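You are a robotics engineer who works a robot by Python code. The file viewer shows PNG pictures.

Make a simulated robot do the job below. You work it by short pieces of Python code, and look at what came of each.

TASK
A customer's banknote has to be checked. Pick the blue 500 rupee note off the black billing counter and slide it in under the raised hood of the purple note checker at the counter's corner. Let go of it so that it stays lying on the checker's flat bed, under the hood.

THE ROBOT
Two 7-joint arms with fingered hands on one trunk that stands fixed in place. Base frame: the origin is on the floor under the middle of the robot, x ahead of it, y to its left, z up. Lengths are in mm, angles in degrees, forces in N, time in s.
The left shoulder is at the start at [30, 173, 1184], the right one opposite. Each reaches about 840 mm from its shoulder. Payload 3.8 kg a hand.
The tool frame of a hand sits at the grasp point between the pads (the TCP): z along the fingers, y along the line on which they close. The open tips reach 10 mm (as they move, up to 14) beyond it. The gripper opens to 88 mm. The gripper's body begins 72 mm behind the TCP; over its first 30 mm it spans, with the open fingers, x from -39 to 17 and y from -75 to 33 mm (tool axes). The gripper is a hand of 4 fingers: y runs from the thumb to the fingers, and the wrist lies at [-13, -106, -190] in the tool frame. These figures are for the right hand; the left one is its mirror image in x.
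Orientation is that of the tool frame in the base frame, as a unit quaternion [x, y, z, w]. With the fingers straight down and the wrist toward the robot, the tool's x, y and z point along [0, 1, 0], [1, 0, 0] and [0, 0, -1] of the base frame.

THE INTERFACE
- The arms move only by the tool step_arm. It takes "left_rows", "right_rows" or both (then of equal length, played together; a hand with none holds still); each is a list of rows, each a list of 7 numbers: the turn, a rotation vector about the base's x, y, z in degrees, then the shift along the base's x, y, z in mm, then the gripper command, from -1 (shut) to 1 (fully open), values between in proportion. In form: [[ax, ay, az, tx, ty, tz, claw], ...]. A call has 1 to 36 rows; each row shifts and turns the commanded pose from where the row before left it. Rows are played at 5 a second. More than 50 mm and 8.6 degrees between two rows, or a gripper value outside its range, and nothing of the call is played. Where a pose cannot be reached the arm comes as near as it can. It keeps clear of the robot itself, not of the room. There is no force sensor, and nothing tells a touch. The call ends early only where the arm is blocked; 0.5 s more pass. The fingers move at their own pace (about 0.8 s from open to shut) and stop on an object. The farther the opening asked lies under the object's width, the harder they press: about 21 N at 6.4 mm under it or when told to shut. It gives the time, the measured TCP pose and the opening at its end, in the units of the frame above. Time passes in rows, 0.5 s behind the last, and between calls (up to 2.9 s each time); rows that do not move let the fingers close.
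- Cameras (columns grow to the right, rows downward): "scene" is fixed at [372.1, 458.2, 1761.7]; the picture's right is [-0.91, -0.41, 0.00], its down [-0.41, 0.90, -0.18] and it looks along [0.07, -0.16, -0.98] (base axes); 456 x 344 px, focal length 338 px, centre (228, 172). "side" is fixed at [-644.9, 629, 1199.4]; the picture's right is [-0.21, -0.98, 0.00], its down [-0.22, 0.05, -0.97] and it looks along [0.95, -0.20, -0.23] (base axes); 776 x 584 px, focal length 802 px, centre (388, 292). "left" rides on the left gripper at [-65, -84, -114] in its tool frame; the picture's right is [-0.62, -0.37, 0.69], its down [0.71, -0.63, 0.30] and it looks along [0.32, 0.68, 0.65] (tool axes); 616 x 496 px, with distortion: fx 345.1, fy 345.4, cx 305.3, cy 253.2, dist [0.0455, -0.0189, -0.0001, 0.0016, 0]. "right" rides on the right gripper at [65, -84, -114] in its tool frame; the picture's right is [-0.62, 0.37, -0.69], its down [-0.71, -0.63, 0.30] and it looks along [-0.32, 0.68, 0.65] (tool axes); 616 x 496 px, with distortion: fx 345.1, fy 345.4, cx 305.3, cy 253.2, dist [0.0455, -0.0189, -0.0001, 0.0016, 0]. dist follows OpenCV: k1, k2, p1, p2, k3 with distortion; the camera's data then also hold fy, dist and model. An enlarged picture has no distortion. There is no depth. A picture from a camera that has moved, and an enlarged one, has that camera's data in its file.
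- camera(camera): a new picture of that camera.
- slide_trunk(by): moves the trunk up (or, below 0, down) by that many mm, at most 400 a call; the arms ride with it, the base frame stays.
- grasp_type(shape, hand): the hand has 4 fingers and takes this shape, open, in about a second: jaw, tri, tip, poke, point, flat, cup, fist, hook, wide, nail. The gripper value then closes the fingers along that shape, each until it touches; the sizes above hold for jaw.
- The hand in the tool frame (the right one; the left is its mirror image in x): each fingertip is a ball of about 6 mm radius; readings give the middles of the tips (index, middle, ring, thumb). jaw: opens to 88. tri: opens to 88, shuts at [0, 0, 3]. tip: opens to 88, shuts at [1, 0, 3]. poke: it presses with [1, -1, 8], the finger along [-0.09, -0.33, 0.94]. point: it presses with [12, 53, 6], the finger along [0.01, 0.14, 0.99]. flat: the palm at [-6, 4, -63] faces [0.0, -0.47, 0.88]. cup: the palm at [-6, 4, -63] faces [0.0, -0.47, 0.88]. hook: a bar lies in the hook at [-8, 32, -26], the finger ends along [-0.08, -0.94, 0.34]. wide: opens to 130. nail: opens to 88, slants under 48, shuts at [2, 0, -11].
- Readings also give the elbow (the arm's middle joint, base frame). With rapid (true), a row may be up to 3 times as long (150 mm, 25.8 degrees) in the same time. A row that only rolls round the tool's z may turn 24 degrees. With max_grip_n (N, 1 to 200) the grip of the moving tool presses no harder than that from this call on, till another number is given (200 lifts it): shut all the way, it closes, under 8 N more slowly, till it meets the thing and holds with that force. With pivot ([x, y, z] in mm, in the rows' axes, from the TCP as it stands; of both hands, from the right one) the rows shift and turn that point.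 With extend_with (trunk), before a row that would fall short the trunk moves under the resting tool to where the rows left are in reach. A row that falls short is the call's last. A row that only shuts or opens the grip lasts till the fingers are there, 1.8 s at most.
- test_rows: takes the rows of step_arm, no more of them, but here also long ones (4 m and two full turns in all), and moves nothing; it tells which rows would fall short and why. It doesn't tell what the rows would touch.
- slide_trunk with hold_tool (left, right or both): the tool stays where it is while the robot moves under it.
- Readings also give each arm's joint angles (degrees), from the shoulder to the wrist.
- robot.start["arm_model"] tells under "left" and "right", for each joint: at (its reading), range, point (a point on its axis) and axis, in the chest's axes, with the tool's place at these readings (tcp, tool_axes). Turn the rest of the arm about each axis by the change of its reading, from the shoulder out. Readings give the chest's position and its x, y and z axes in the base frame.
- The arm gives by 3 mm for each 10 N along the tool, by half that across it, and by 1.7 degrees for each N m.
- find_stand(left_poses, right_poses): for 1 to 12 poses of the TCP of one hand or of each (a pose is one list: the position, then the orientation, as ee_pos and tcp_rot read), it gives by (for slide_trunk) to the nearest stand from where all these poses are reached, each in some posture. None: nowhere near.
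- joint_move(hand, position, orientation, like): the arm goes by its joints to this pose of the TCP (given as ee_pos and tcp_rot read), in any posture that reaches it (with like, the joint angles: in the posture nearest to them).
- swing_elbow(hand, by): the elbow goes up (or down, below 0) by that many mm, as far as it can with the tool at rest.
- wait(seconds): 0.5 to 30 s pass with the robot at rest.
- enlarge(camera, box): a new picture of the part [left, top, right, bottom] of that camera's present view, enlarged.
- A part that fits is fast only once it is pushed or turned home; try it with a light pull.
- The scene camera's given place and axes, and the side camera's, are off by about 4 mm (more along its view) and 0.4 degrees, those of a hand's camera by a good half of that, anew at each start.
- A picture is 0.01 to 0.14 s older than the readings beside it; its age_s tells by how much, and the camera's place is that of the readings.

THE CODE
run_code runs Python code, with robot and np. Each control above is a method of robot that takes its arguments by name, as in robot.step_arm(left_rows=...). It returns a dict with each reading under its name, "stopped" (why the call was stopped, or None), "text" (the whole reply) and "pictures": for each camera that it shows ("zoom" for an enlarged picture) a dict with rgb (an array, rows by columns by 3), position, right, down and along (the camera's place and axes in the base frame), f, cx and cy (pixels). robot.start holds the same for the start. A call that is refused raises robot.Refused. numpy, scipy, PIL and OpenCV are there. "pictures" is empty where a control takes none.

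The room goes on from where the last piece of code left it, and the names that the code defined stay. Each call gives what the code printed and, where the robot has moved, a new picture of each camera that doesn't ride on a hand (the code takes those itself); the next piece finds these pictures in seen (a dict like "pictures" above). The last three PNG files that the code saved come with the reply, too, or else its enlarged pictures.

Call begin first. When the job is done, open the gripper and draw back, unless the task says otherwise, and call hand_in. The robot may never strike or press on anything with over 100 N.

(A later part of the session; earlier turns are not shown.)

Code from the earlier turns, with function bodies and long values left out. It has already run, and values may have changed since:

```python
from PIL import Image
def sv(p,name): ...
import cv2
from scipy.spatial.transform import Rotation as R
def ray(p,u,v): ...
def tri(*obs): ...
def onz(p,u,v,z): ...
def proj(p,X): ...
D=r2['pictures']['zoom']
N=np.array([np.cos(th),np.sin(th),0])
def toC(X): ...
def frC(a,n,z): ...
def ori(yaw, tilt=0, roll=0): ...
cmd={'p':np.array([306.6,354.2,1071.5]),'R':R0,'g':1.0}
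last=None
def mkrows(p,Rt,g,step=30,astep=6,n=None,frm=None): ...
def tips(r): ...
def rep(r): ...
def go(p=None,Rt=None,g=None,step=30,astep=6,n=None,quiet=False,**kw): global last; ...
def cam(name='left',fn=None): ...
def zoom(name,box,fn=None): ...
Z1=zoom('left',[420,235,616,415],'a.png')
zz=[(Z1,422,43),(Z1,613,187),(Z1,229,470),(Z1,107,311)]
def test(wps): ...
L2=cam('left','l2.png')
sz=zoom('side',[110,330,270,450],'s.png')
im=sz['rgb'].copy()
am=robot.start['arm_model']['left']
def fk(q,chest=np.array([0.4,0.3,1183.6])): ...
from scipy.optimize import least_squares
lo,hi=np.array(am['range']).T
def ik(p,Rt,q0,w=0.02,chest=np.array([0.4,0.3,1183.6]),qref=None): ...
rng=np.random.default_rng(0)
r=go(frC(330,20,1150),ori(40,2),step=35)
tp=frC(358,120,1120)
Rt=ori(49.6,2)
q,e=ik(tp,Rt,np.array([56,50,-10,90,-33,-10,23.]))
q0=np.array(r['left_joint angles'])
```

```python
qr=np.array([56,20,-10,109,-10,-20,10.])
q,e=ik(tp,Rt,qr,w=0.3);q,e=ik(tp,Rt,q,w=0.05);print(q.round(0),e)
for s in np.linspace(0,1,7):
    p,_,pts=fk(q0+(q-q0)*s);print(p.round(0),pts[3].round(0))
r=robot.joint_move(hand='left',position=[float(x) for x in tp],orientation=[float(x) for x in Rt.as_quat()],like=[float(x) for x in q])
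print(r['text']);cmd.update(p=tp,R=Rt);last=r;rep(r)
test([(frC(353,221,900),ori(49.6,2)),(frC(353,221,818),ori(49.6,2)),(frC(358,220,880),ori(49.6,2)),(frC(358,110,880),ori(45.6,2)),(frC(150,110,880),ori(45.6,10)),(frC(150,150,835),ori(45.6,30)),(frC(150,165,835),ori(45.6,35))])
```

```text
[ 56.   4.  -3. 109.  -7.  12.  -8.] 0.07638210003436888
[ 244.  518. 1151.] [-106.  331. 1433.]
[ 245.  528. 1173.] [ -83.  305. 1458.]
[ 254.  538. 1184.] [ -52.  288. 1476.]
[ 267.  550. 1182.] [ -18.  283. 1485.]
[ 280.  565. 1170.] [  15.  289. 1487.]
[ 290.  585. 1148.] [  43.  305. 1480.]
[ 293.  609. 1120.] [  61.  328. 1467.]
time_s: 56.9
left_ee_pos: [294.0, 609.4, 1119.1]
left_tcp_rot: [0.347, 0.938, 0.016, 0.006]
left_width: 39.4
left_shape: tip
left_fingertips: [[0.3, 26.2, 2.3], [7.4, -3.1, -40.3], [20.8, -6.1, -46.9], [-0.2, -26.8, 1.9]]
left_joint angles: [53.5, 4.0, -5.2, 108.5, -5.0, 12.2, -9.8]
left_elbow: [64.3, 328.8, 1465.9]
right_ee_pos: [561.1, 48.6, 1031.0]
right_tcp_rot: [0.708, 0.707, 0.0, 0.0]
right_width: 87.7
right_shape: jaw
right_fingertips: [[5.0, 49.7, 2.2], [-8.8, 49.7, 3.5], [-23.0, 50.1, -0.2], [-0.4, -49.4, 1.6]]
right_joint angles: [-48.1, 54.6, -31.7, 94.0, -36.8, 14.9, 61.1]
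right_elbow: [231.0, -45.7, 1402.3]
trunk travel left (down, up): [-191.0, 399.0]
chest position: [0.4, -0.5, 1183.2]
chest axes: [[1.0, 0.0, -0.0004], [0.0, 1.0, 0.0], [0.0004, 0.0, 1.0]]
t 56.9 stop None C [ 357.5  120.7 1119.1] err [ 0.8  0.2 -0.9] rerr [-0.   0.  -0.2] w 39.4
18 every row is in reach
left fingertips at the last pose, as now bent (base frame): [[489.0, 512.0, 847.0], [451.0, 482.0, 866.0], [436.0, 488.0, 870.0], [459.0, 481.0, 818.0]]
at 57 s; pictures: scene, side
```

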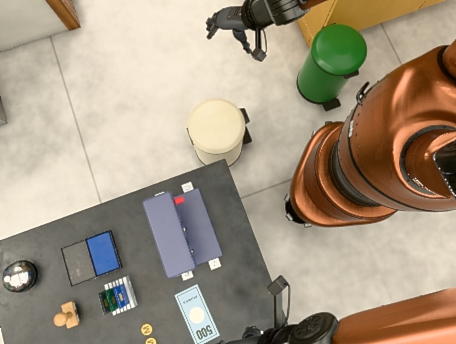

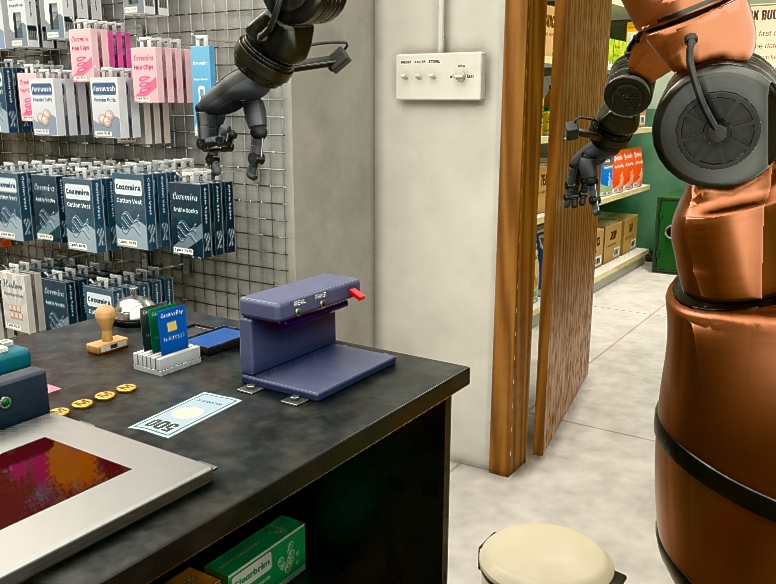

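```python
r=go(frC(270,40,1000),ori(45.6,10),step=35);K1=cam('left','k1.png')
r=go(frC(230,30,900),ori(45.6,10),step=25);K2=cam('left','k2.png')
```

```text
t 58.5 stop None C [ 270.7   40.6 1000.6] err [-0.1  0.9  0.6] rerr [ 0.  -0.   0.3] w 39.4
t 60.1 stop None C [229.4  32.7 901.8] err [2.3 1.5 1.8] rerr [ 0.  -0.   0.3] w 39.4
at 60 s; pictures: scene, side, k1.png, k2.png
```

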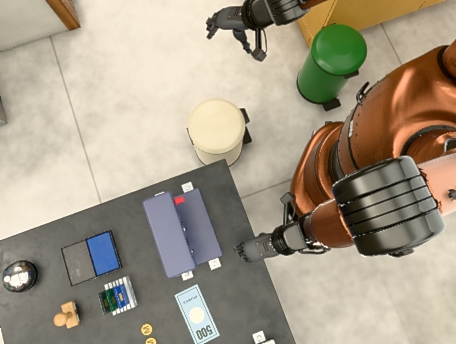

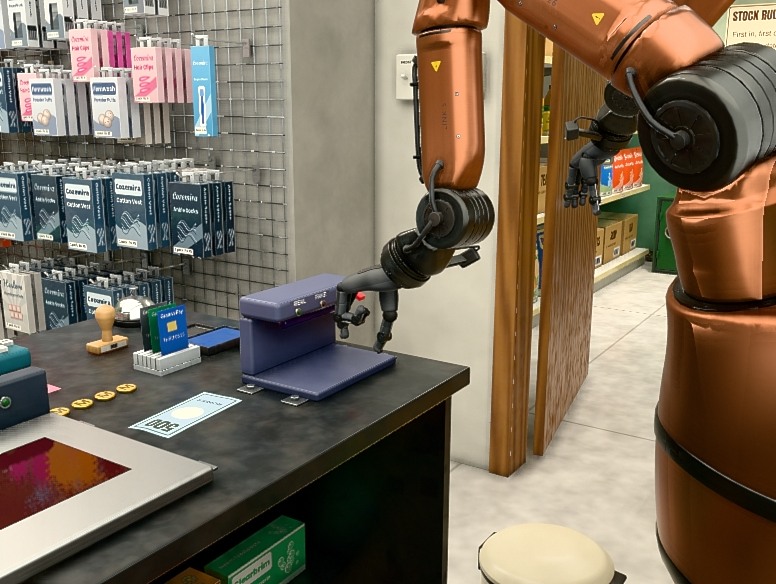

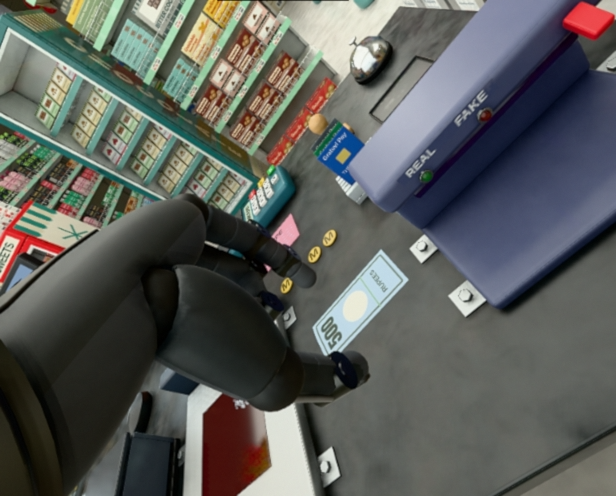

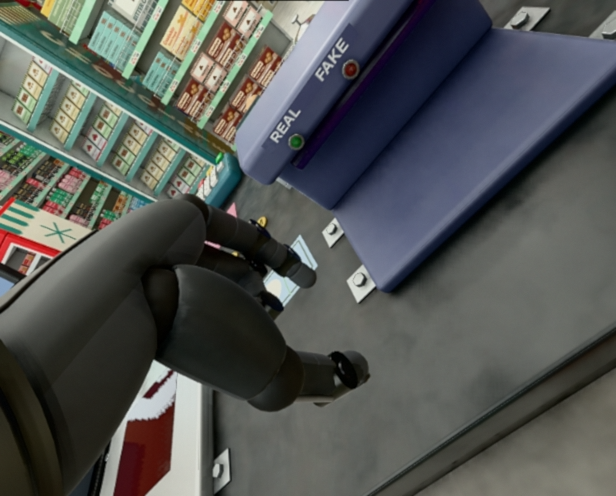

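```python
for n,a,b in [('green',(427,177),(296,143)),('red',(487,116),(350,69)),('bolt1',(466,294),(360,279)),('bolt2',(423,245),(333,229)),('wall near',(421,230),(331,208)),('wall far',(590,70),(493,28)),('bed corner',(499,307),(385,291)),('note fr',(408,280),(318,266)),('note fl',(381,249),(300,234))]:
    X,e=tri((K1,*a),(K2,*b));print(n,toC(X),e)
print(toC(tri((K2,296,143),(D,473,184))[0]),toC(tri((K2,350,69),(D,535,163))[0]))
print('note',toC(tri((K1,408,280),(L2,563,285),(Z1,613,187))[0]),toC(tri((K1,381,249),(L2,459,204),(Z1,422,43))[0]))
r=go(frC(353,100,900),ori(49.6,1),step=30)
r=go(frC(354,221,880),step=25)
r=go(frC(354,221,835),step=15);print(r['left_fingertips'],[toC(t) for t in tips(r)])
L3=cam('left','l3.png');sz=zoom('side',[110,340,270,460],'s.png')
```

```text
green [192.9 162.  910.7] [0.7, 0.7]
red [137.5 158.6 912.4] [0.5, 0.5]
bolt1 [244.8 130.8 808.9] [0.9, 0.9]
bolt2 [243.7 211.4 806.6] [1.1, 1.1]
wall near [231.2 219.9 818. ] [1.2, 1.2]
wall far [ 38.3 214.5 816.5] [0.4, 0.4]
bed corner [232.  101.6 810.1] [0.6, 0.6]
note fr [281.4 196.1 800.4] [0.5, 0.5]
note fl [284.2 259.  803.6] [0.3, 0.3]
[193.8 165.9 912.6] [137.2 165.4 913. ]
note [280.9 195.4 802. ] [285.1 260.4 802.7]
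t 61.6 stop None C [354.2  99.6 898.7] err [-1.2  0.6 -1.3] rerr [-0.3 -0.  -0.1] w 39.4
t 63.1 stop None C [352.7 223.7 879.2] err [ 2.8  1.  -0.8] rerr [-0.2 -0.1 -0.1] w 39.4
t 64.2 stop None C [355.3 224.6 833.4] err [ 1.6  3.5 -1.6] rerr [-0.2 -0.1 -0.1] w 39.4
[[0.3, 26.2, 2.3], [7.4, -3.1, -40.3], [20.8, -6.1, -46.9], [-0.2, -26.8, 1.9]] [array([357.4, 250.8, 831.5]), array([362.6, 220.4, 873.6]), array([375.7, 216.4, 880.1]), array([353.3, 197.9, 831.1])]
at 64 s; pictures: scene, side, l3.png, s.png
```

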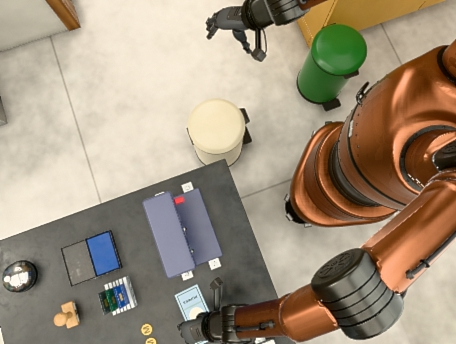

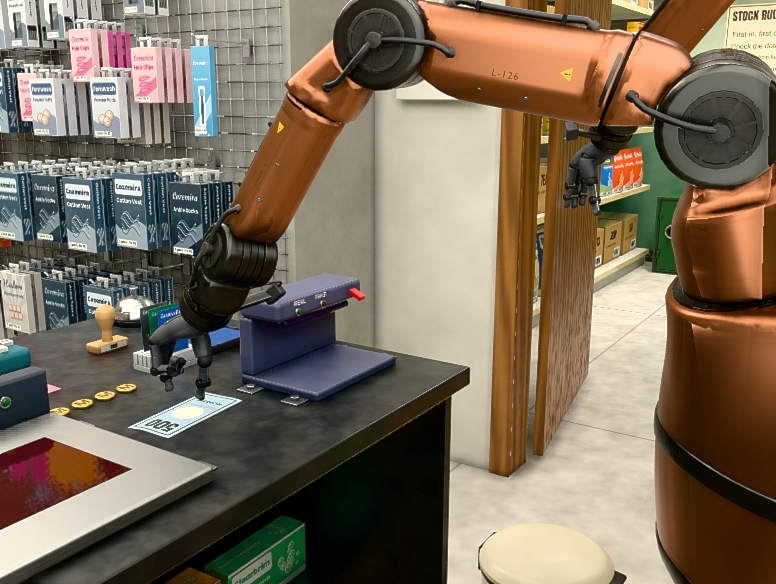

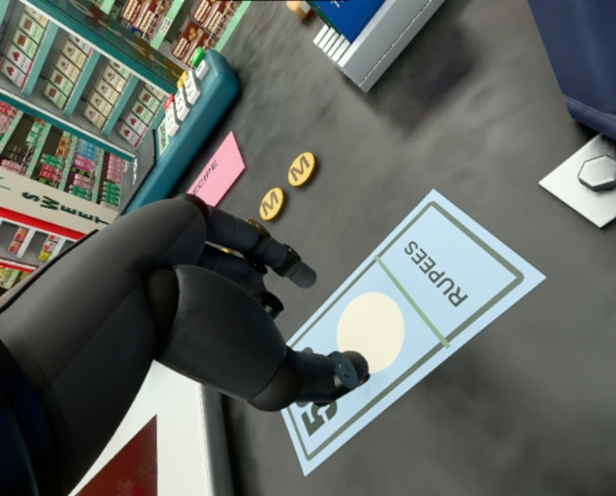

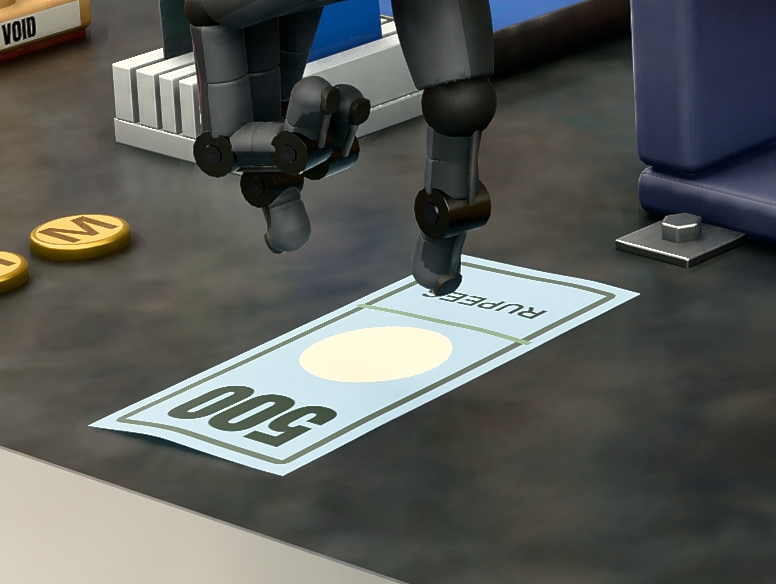

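```python
for a,b,c in [((K1,408,280),(L3,546,277),(L2,563,285)),((K1,381,249),(L3,433,189),(L2,459,204)),((Z1,229,470),(L3,305,476),(L2,342,460))]:
    X,e=tri(a,b,c);print(toC(X),e,toC(onz(*b,802.5)))
for z in [824,819,816,814]:
    r=go(frC(353,220.5,z),step=6);print([toC(t) for t in tips(r)[[0,3]]],r['left_fingertips'][0],r['left_fingertips'][3])
L4=cam('left','l4.png');sz=zoom('side',[120,365,250,450],'s.png')
```

```text
[281.4 196.8 799.8] [0.4, 0.9, 0.5] [282.2 195.2 802.5]
[286.1 265.3 797.2] [0.8, 1.1, 0.5] [287.  260.3 802.5]
[420.4 184.6 804.5] [1.0, 0.2, 1.1] [422.  185.1 802.5]
t 65.0 stop None C [353.2 222.2 824. ] err [1.  1.4 0. ] rerr [ 0.  -0.2 -0.1] w 39.4
[array([355.3, 248.4, 822.2]), array([351.2, 195.5, 821.6])] [0.3, 26.2, 2.3] [-0.2, -26.8, 1.9]
t 65.5 stop None C [353.4 222.4 819.8] err [1.  1.7 0.8] rerr [ 0.  -0.2 -0.1] w 39.4
[array([355.5, 248.6, 818. ]), array([351.4, 195.7, 817.4])] [0.3, 26.2, 2.3] [-0.2, -26.8, 1.9]
t 66.1 stop None C [352.7 221.1 814.8] err [ 0.6  0.2 -1.2] rerr [ 0.  -0.2 -0.1] w 39.4
[array([354.8, 247.2, 813. ]), array([350.6, 194.4, 812.4])] [0.3, 26.2, 2.3] [-0.2, -26.8, 1.9]
t 66.7 stop None C [353.3 221.9 813.8] err [ 0.7  1.2 -0.2] rerr [ 0.  -0.2 -0.1] w 39.4
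[array([355.4, 248. , 812. ]), array([351.3, 195.2, 811.4])] [0.3, 26.2, 2.3] [-0.2, -26.8, 1.9]
at 67 s; pictures: scene, side, l4.png, s.png
```

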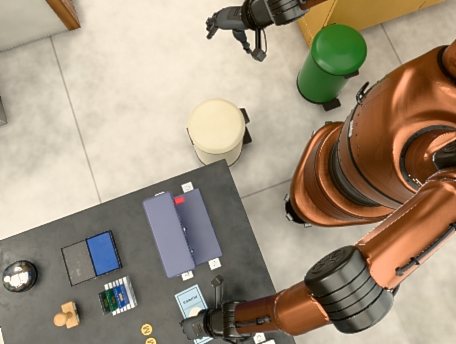

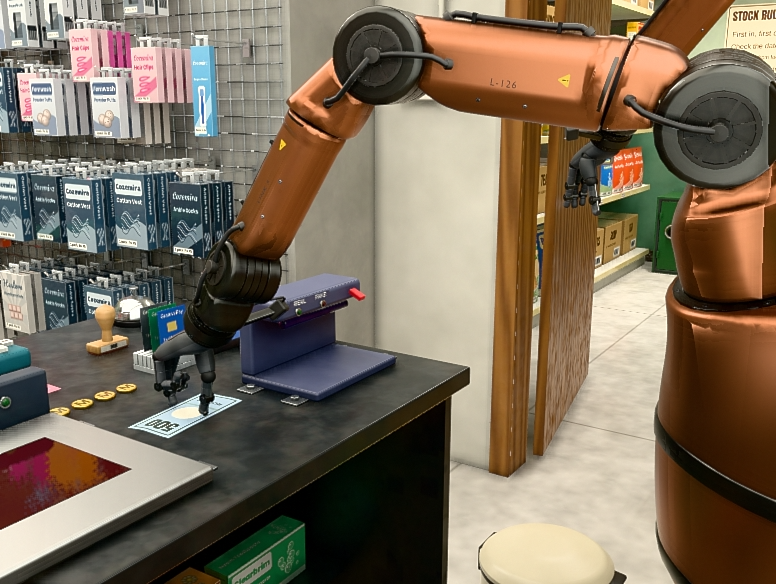

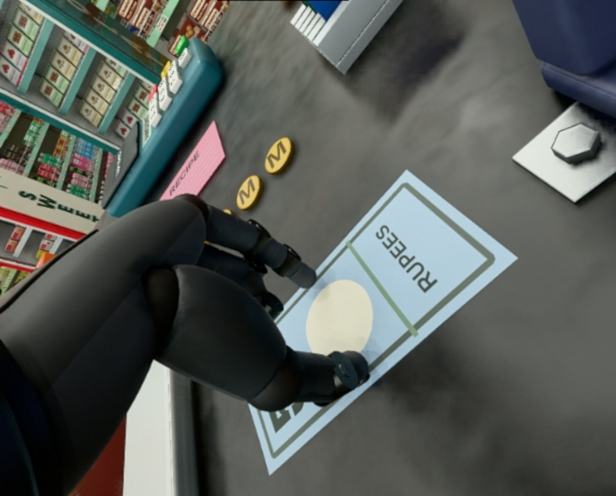

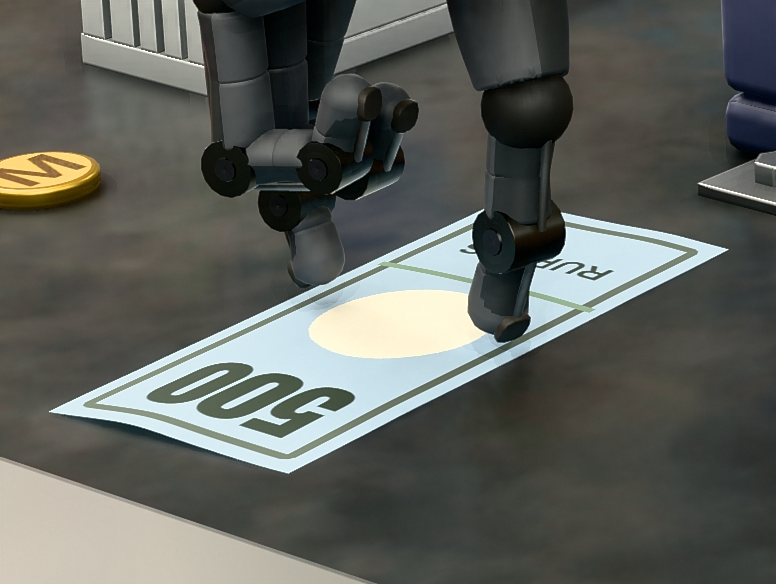

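```python
f0=np.array(last['left_fingertips'])
for z in [812,810.5,809,807.5]:
    r=go(frC(353,220.5,z),step=6);print([toC(t) for t in tips(r)[[0,3]]],r['left_fingertips'][0],r['left_fingertips'][3])
    if r['left_ee_pos'][2]-z>1.8: break
L4=cam('left','l4.png');sz=zoom('side',[120,365,250,450],'s.png')
```

```text
t 67.2 stop None C [353.5 221.4 811.6] err [ 0.2  1.  -0.4] rerr [-0.1 -0.2 -0.2] w 39.4
[array([355.5, 247.5, 809.8]), array([351.5, 194.7, 809.2])] [0.3, 26.2, 2.3] [-0.2, -26.8, 1.9]
t 67.9 stop None C [352.2 221.2 811.3] err [ 1.  -0.   0.8] rerr [ 0.  -0.2 -0.1] w 39.4
[array([354.3, 247.4, 809.5]), array([351.2, 194.3, 808.9])] [0.3, 26.2, 2.3] [0.8, -27.0, 1.8]
t 68.3 stop None C [352.4 220.9 811.2] err [ 0.7 -0.1  2.2] rerr [-0.1 -0.2 -0.1] w 40.1
[array([354.5, 247.1, 809.4]), array([349.9, 194.9, 808.9])] [0.3, 26.2, 2.3] [-0.7, -26.2, 1.8]
at 68 s; pictures: scene, side, l4.png, s.png
```

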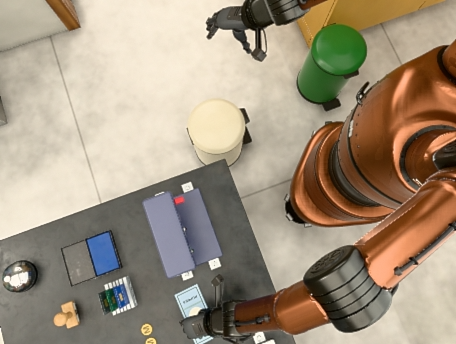

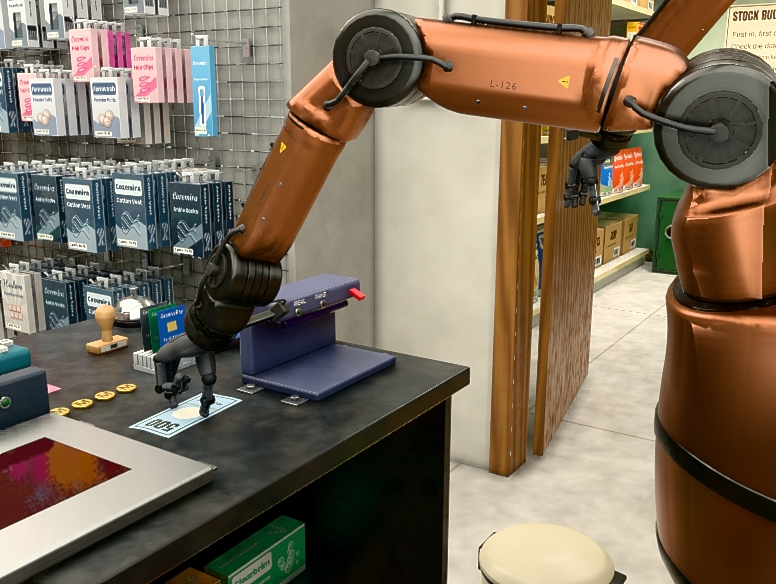

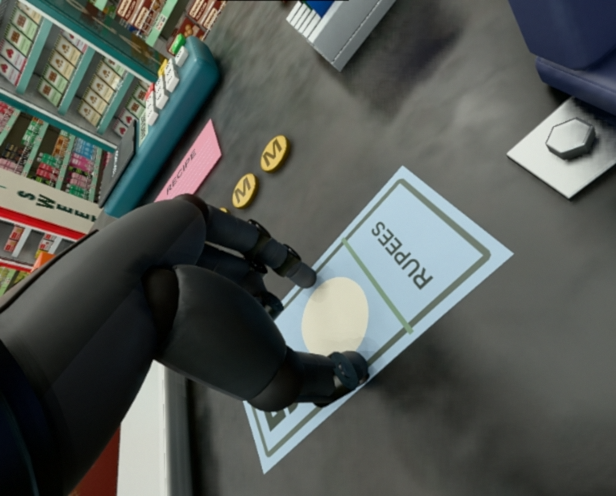

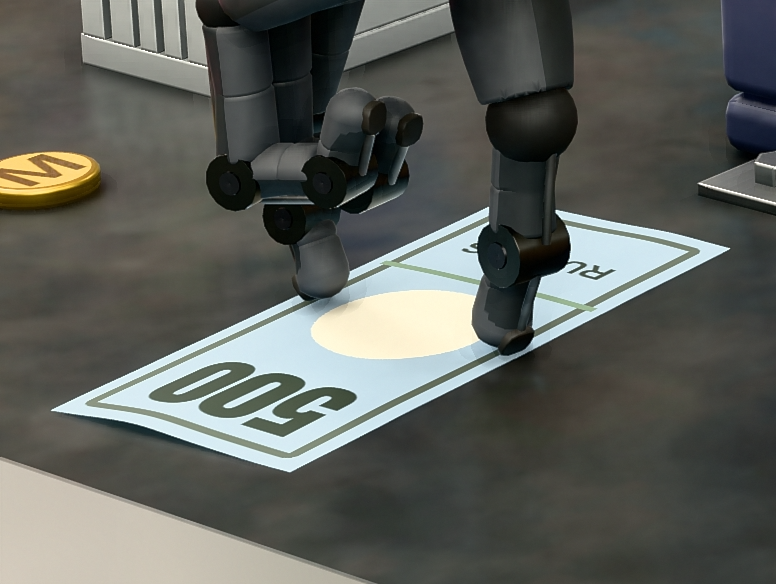

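```python
r=go(g=-0.45,n=4,max_grip_n=12);print(r['left_fingertips'],[toC(t) for t in tips(r)[[0,3]]])
L4=cam('left','l4.png');sz=zoom('side',[120,365,250,450],'s.png')
```

```text
t 70.1 stop None C [352.5 220.7 810.9] err [ 0.5 -0.2  1.9] rerr [-0.1 -0.2 -0.2] w 22.1
[[-0.5, 16.8, 3.2], [7.4, -3.1, -40.3], [20.8, -6.1, -46.9], [0.0, -16.1, 2.4]] [array([353.1, 237.6, 808. ]), array([351.4, 204.7, 808.2])]
at 70 s; pictures: scene, side, l4.png, s.png
```

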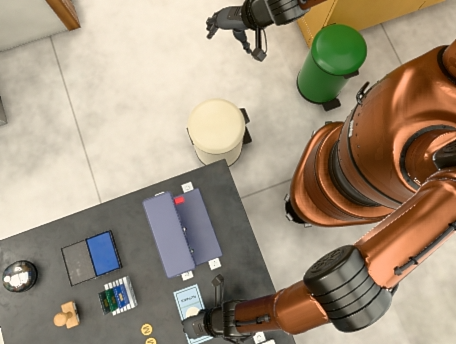

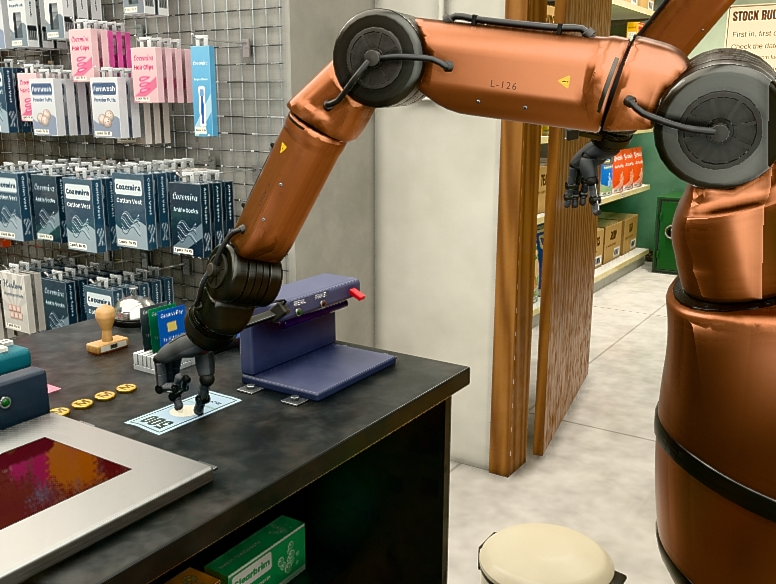

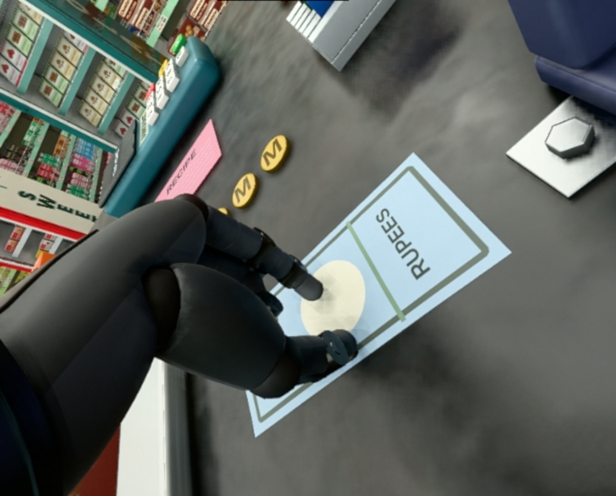

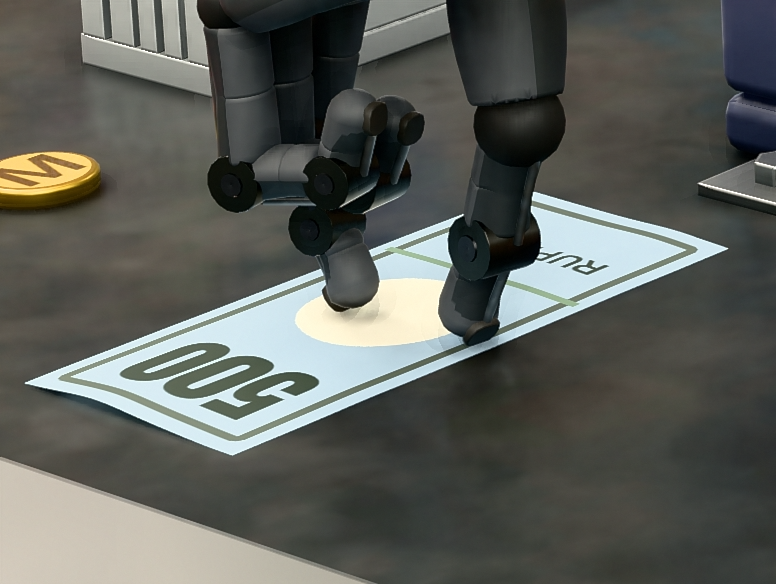

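```python
ZT=802.5
def notepose(p,fr,fl,nr,z=ZT):
    fr,fl,nr=[onz(p,*x,z) for x in (fr,fl,nr)]
    c=(fl+nr)/2;d=nr-fr;yaw=np.degrees(np.arctan2(d[1],d[0]))-90
    print('corners',toC(fr),toC(fl),toC(nr),'centre',toC(c),'yaw',round(yaw,1),'size',np.linalg.norm(d).round(1),np.linalg.norm(fl-fr).round(1));return c,yaw
c,yaw=notepose(L4,(511,252),(414,152),(256,437))
go(frC(353,220.5,822),step=6)
go(g=-0.1,n=2)
def touch(p,Rt,zs,lim=1.6):
    go([p[0],p[1],zs[0]+5],Rt,step=8,astep=3,quiet=True)
    for z in zs:
        r=go([p[0],p[1],z],step=6,quiet=True)
        print(z,r['left_ee_pos'][2],[toC(t) for t in tips(r)[[0,3]]],(R.from_quat(r['left_tcp_rot'])*cmd['R'].inv()).as_rotvec(degrees=True).round(2),r['left_fingertips'][0],r['left_fingertips'][3])
        if r['left_ee_pos'][2]-z>lim: break
    return r
print('index low');touch(c,ori(yaw,-6),[819,817,815.5,814,812.5,811,809.5])
sz=zoom('side',[140,380,230,440],'s.png')
print('thumb low');touch(c,ori(yaw,6),[819,817,815.5,814,812.5,811,809.5])
sz=zoom('side',[140,380,230,440],'s2.png')
go([c[0],c[1],822],ori(yaw,0));L4=cam('left','l4.png')
```

```text
corners [280.  197.6 802.5] [277.1 261.9 802.5] [418.4 202.9 802.5] centre [347.7 232.4 802.5] yaw 43.4 size 138.5 64.4
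t 71.1 stop None C [352.1 220.6 820.5] err [ 0.7 -0.5 -1.5] rerr [-0.1 -0.2 -0.2] w 25.0
t 72.1 stop None C [351.8 220.8 820.4] err [ 1.  -0.6 -1.6] rerr [-0.1 -0.2 -0.2] w 38.3
index low
819 820.3 [array([346.9, 256.4, 815. ]), array([348. , 205.7, 819.2])] [-0.09  0.07 -0.13] [0.0, 24.7, 2.7] [-1.0, -26.2, 3.9]
817 818.0 [array([348.3, 255.8, 812.7]), array([349.3, 205.1, 816.9])] [-0.09  0.07 -0.13] [0.0, 24.7, 2.7] [-1.0, -26.2, 3.9]
815.5 815.7 [array([348.2, 257.2, 810.4]), array([349.3, 206.5, 814.6])] [-0.09  0.07 -0.13] [0.0, 24.7, 2.7] [-1.0, -26.2, 3.9]
814 814.6 [array([346.9, 255.3, 809.3]), array([348. , 204.6, 813.5])] [-0.09  0.07 -0.13] [0.0, 24.7, 2.7] [-1.0, -26.2, 3.9]
812.5 812.0 [array([347.9, 256.2, 806.7]), array([348.9, 205.4, 810.9])] [-0.09  0.07 -0.13] [0.0, 24.7, 2.7] [-1.0, -26.2, 3.9]
811 811.7 [array([348. , 256.3, 806.5]), array([349. , 205.5, 810.5])] [ 0.08 -0.13 -0.13] [0.0, 24.7, 2.7] [-1.0, -26.2, 3.9]
809.5 811.6 [array([346.8, 258.9, 806.5]), array([348.8, 207.4, 811.1])] [ 0.28 -0.22 -0.24] [0.0, 24.7, 2.7] [-0.2, -27.0, 3.2]
thumb low
819 818.3 [array([348.6, 257.9, 817.2]), array([350. , 205.3, 812.4])] [-0.08  0.12 -0.03] [0.4, 25.9, 3.8] [-0.2, -27.0, 3.2]
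817 816.4 [array([346.7, 259.2, 815.3]), array([348.1, 206.5, 810.5])] [-0.08  0.12 -0.03] [0.4, 25.9, 3.8] [-0.2, -27.0, 3.2]
815.5 814.5 [array([347.6, 259.1, 813.4]), array([349. , 206.4, 808.6])] [-0.08  0.12 -0.03] [0.4, 25.9, 3.8] [-0.2, -27.0, 3.2]
814 813.5 [array([346.6, 258.8, 812.4]), array([348.1, 206.2, 807.5])] [-0.12  0.02 -0.03] [0.4, 25.9, 3.8] [-0.2, -27.0, 3.2]
812.5 813.1 [array([346.9, 258.7, 812. ]), array([348.6, 207. , 808.1])] [-0.12  0.02 -0.03] [0.4, 25.9, 3.8] [0.1, -25.9, 2.3]
811 813.9 [array([346.9, 258.3, 812.8]), array([348.5, 206.7, 809. ])] [-0.08  0.12 -0.03] [0.4, 25.9, 3.8] [0.1, -25.9, 2.3]
t 82.4 stop None C [348.1 231.3 822.2] err [-1.  -0.6  0.2] rerr [ 0.2 -0.1 -0.1] w 39.2
at 82 s; pictures: scene, side, s.png, s2.png, l4.png
```

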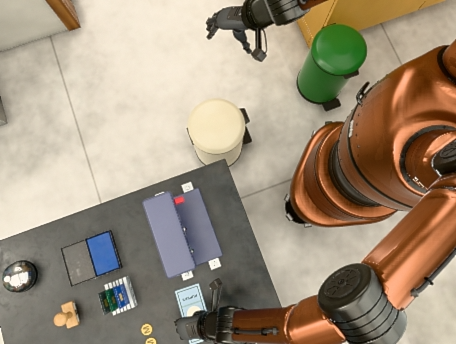

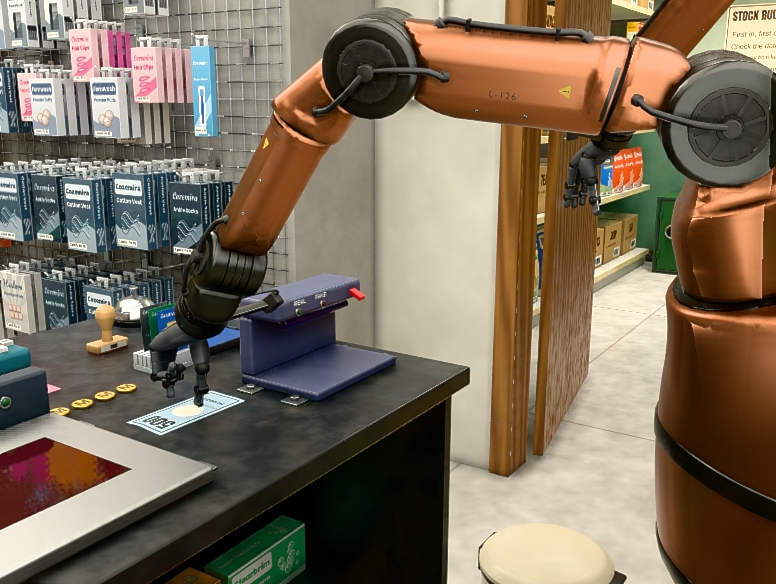

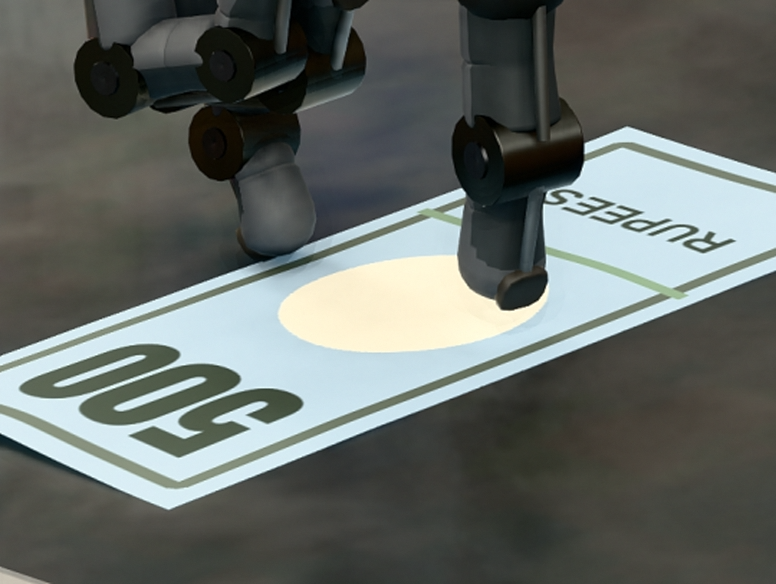

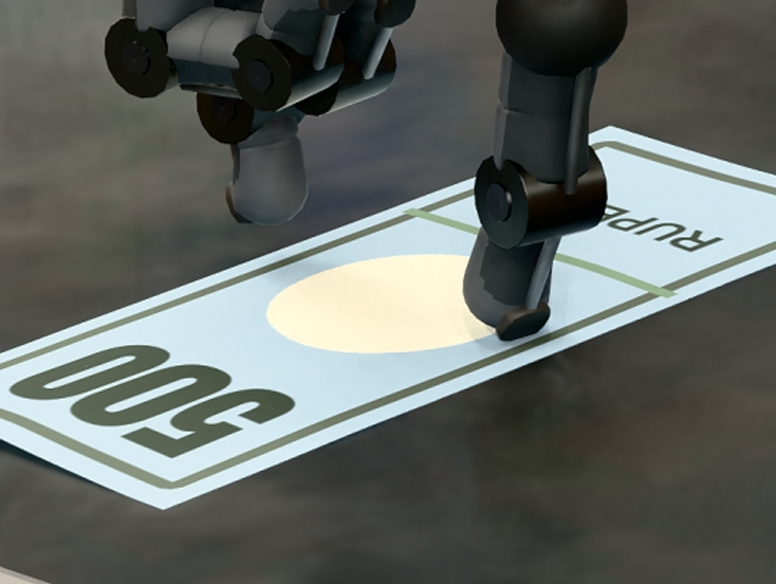

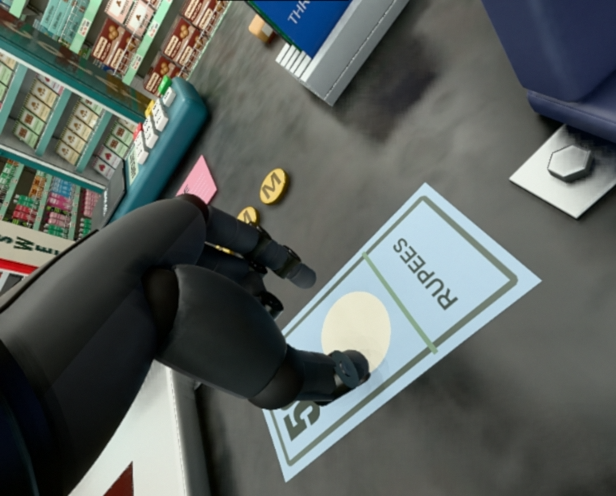

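```python
c,yaw=notepose(L4,(541,280),(426,182),(286,482),z=802)
pp=c-2*N
touch(pp,ori(yaw,-2),[813,811,809.5,808,807,806],lim=2.3)
sz=zoom('side',[120,365,250,450],'s0.png')
r=go(g=-0.4,n=4);print(r['left_fingertips'],[toC(t) for t in tips(r)[[0,3]]])
L4=cam('left','l4.png');sz=zoom('side',[120,365,250,450],'s.png')
```

```text
corners [279.6 191.7 802. ] [275.4 256.7 802. ] [420.1 199.8 802. ] centre [347.8 228.2 802. ] yaw 42.3 size 140.8 65.1
813 813.7 [array([346.4, 251.1, 809.1]), array([349.3, 198.7, 812.8])] [0.25 0.01 0.03] [0.4, 25.9, 3.8] [0.3, -26.6, 1.8]
811 811.7 [array([347.1, 251.4, 807.1]), array([349.9, 199.1, 810.8])] [0.25 0.01 0.03] [0.4, 25.9, 3.8] [0.3, -26.6, 1.8]
809.5 811.2 [array([347.4, 251.5, 806.6]), array([350.1, 199.1, 810.2])] [ 0.31 -0.14  0.13] [0.4, 25.9, 3.8] [0.3, -26.6, 1.8]
808 810.8 [array([346.7, 252.2, 807.6]), array([350.3, 201.2, 809.7])] [ 0.52 -0.24  0.03] [-0.4, 24.5, 2.6] [0.3, -26.6, 1.8]
t 87.6 stop None C [348.2 227.5 809.8] err [0.6 1.1 1.8] rerr [0.3 0.  0.1] w 25.1
[[-1.2, 16.3, 3.2], [7.4, -3.1, -40.3], [20.8, -6.1, -46.9], [0.0, -19.4, 2.0]] [array([346.1, 243.6, 806.1]), array([349.2, 208. , 808.4])]
at 88 s; pictures: scene, side, s0.png, l4.png, s.png
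```

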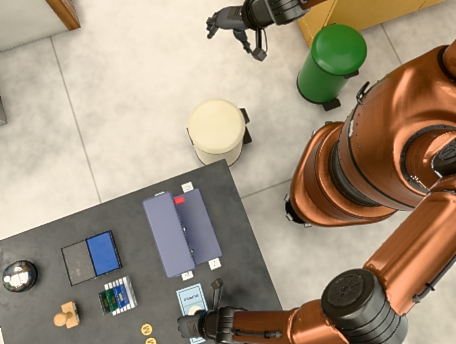

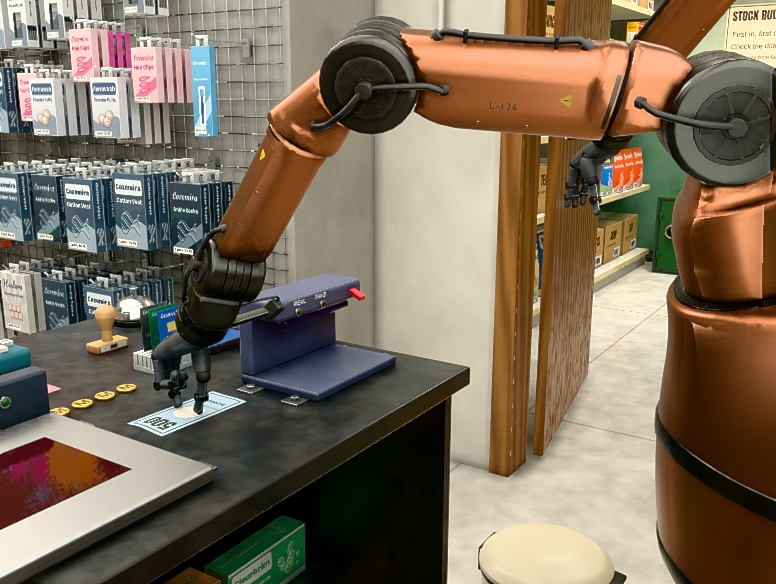

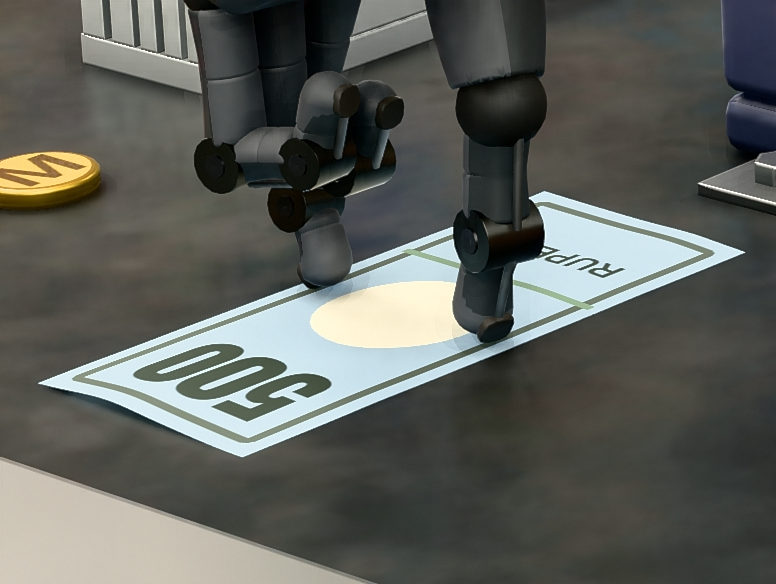

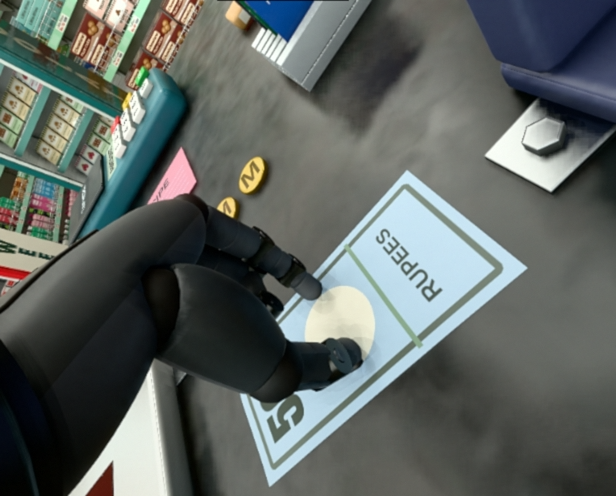

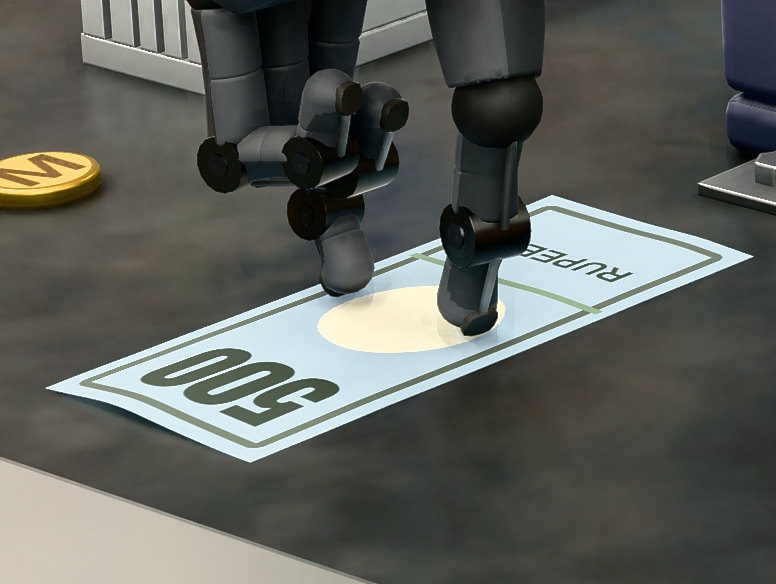

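```python
go([pp[0],pp[1],822],step=6)
go(g=-0.08,n=2,max_grip_n=25)
c,yaw=notepose(L4,(527,268),(407,170),(270,487),z=802)
pp=c-1.5*N
touch(pp,ori(yaw,-0.7),[813,810,807.5,805.5,804],lim=5)
sz=zoom('side',[140,380,230,440],'s0.png')
r=go(g=-0.4,n=4);print(r['left_fingertips'],[toC(t) for t in tips(r)[[0,3]]])
L4=cam('left','l4.png');sz=zoom('side',[120,365,250,450],'s.png')
```

```text
t 89.0 stop None C [349.  224.8 822.6] err [-1.8 -0.2  0.6] rerr [0.3 0.  0. ] w 28.2
t 90.0 stop None C [349.  224.7 822.7] err [-1.9 -0.3  0.7] rerr [0.3 0.  0. ] w 38.7
corners [281.1 186.9 802. ] [277.2 252.2 802. ] [421.4 194.6 802. ] centre [349.3 223.4 802. ] yaw 42.4 size 140.5 65.5
813 812.8 [array([346.8, 248.3, 809.2]), array([350.3, 195.4, 810.3])] [-0.33  0.21  0.03] [-0.3, 25.9, 3.1] [0.3, -27.1, 3.0]
810 810.8 [array([346.5, 248.9, 807.3]), array([350. , 196. , 808.3])] [-0.23  0.17  0.03] [-0.3, 25.9, 3.1] [0.3, -27.1, 3.0]
807.5 810.5 [array([347. , 248.4, 807.4]), array([350.1, 196.4, 807.8])] [-0.01 -0.18  0.03] [0.0, 25.0, 2.9] [0.3, -27.1, 3.0]
805.5 809.9 [array([347.1, 248.2, 806.9]), array([350.9, 197. , 808.3])] [ 0.1  -0.23 -0.08] [-0.6, 24.2, 2.8] [0.3, -27.1, 1.8]
804 810.1 [array([347.4, 249. , 807.3]), array([351.4, 197.9, 808.3])] [ 0.32 -0.58 -0.23] [-0.6, 24.2, 2.8] [0.3, -27.1, 1.8]
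t 94.9 stop None C [349.1 225.  807.7] err [2.3 2.  3.7] rerr [ 0.1 -0.2 -0.1] w 17.5
[[-2.1, 6.1, 0.5], [7.0, -3.5, -46.6], [21.3, -5.7, -51.8], [-1.0, -6.1, 0.3]] [array([346.7, 231. , 807.2]), array([348.4, 218.8, 807.5])]
at 95 s; pictures: scene, side, s0.png, l4.png, s.png
```

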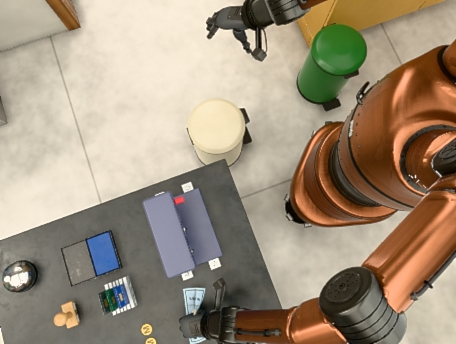

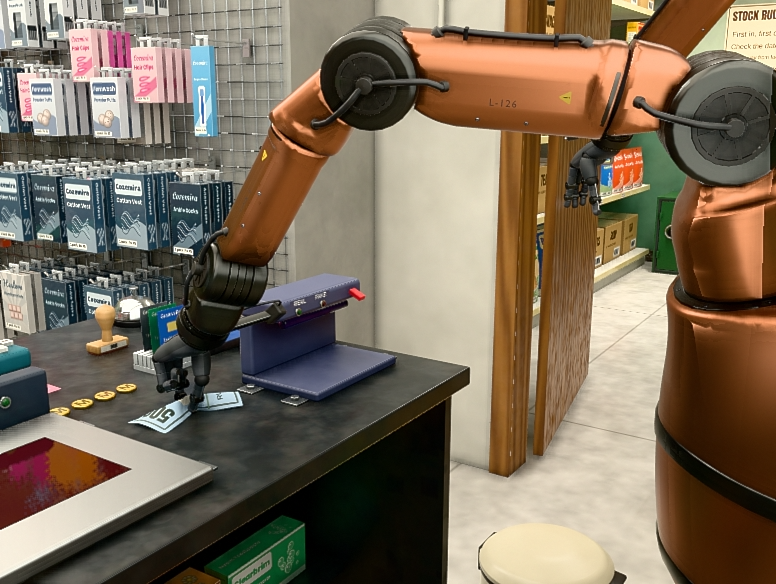

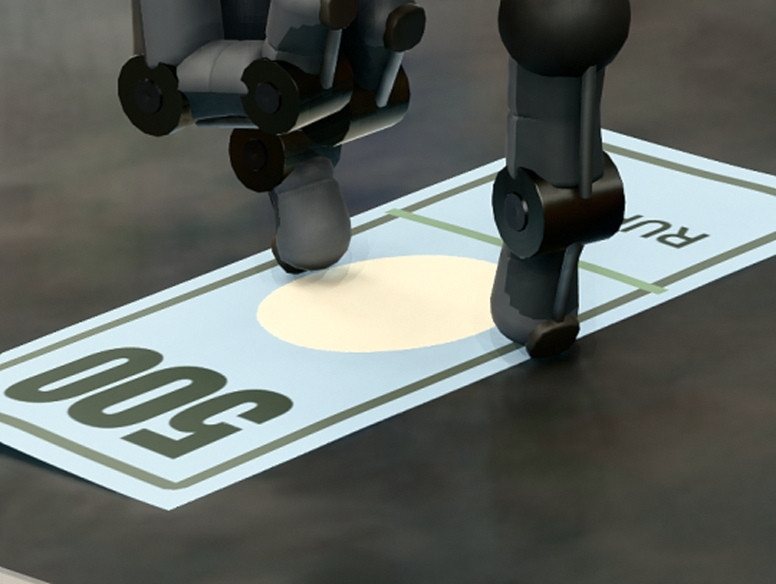

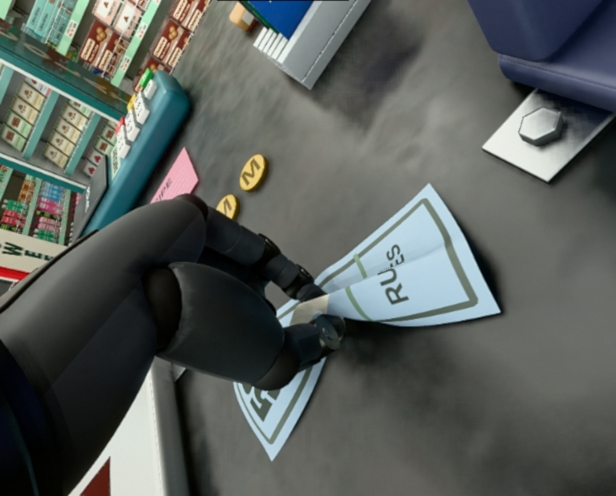

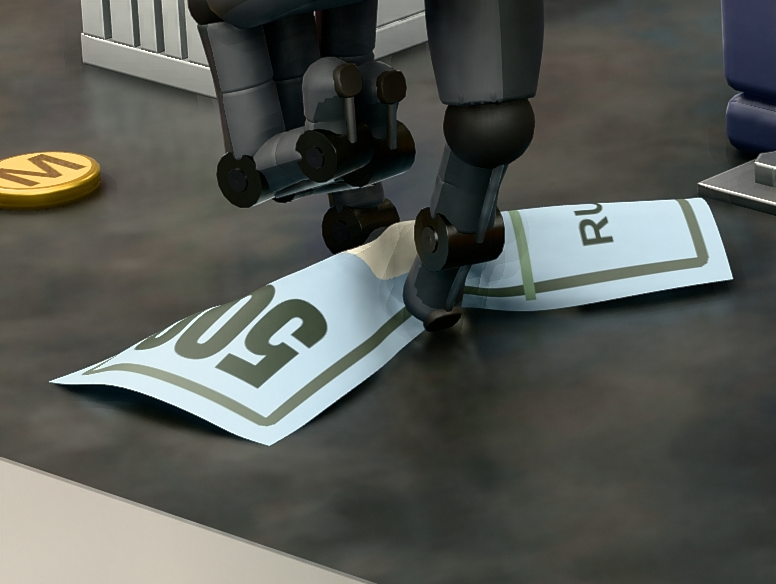

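```python
p=cmd['p'].copy()
r=go([p[0],p[1],806.5],g=-1,n=1,max_grip_n=10);print(r['left_fingertips'])
r=go(n=2);print(r['left_fingertips'])
r=go([p[0],p[1],815],step=3);print(r['left_fingertips'])
r=go([p[0],p[1],850],step=7);print(r['left_fingertips'])
L4=cam('left','l4.png');sz=zoom('side',[110,330,270,450],'s.png')
```

```text
t 95.8 stop None C [349.7 223.4 809.3] err [0.8 1.3 2.8] rerr [ 0.1 -0.1  0. ] w 11.7
[[-1.0, 5.6, 0.7], [7.1, -3.4, -46.3], [21.1, -5.2, -51.8], [-0.9, -6.9, 0.6]]
t 96.4 stop None C [349.7 223.4 809.4] err [0.8 1.3 2.9] rerr [ 0.1 -0.1  0. ] w 10.4
[[-1.0, 5.6, 0.7], [7.1, -2.0, -48.4], [20.8, -3.1, -54.9], [-0.4, -6.3, 1.3]]
t 97.4 stop None C [349.6 224.1 814.6] err [ 1.3  1.7 -0.4] rerr [ 0.1  0.  -0.1] w 10.0
[[-1.0, 5.6, 0.7], [7.1, -2.0, -48.4], [20.8, -3.1, -54.9], [-0.4, -6.3, 1.3]]
t 98.7 stop None C [347.6 222.4 850.1] err [ 1.5 -0.9  0.1] rerr [ 0.1  0.  -0.1] w 10.0
[[-1.0, 5.6, 0.7], [7.1, -2.0, -48.4], [20.8, -3.1, -54.9], [-0.4, -6.3, 1.3]]
at 99 s; pictures: scene, side, l4.png, s.png
```

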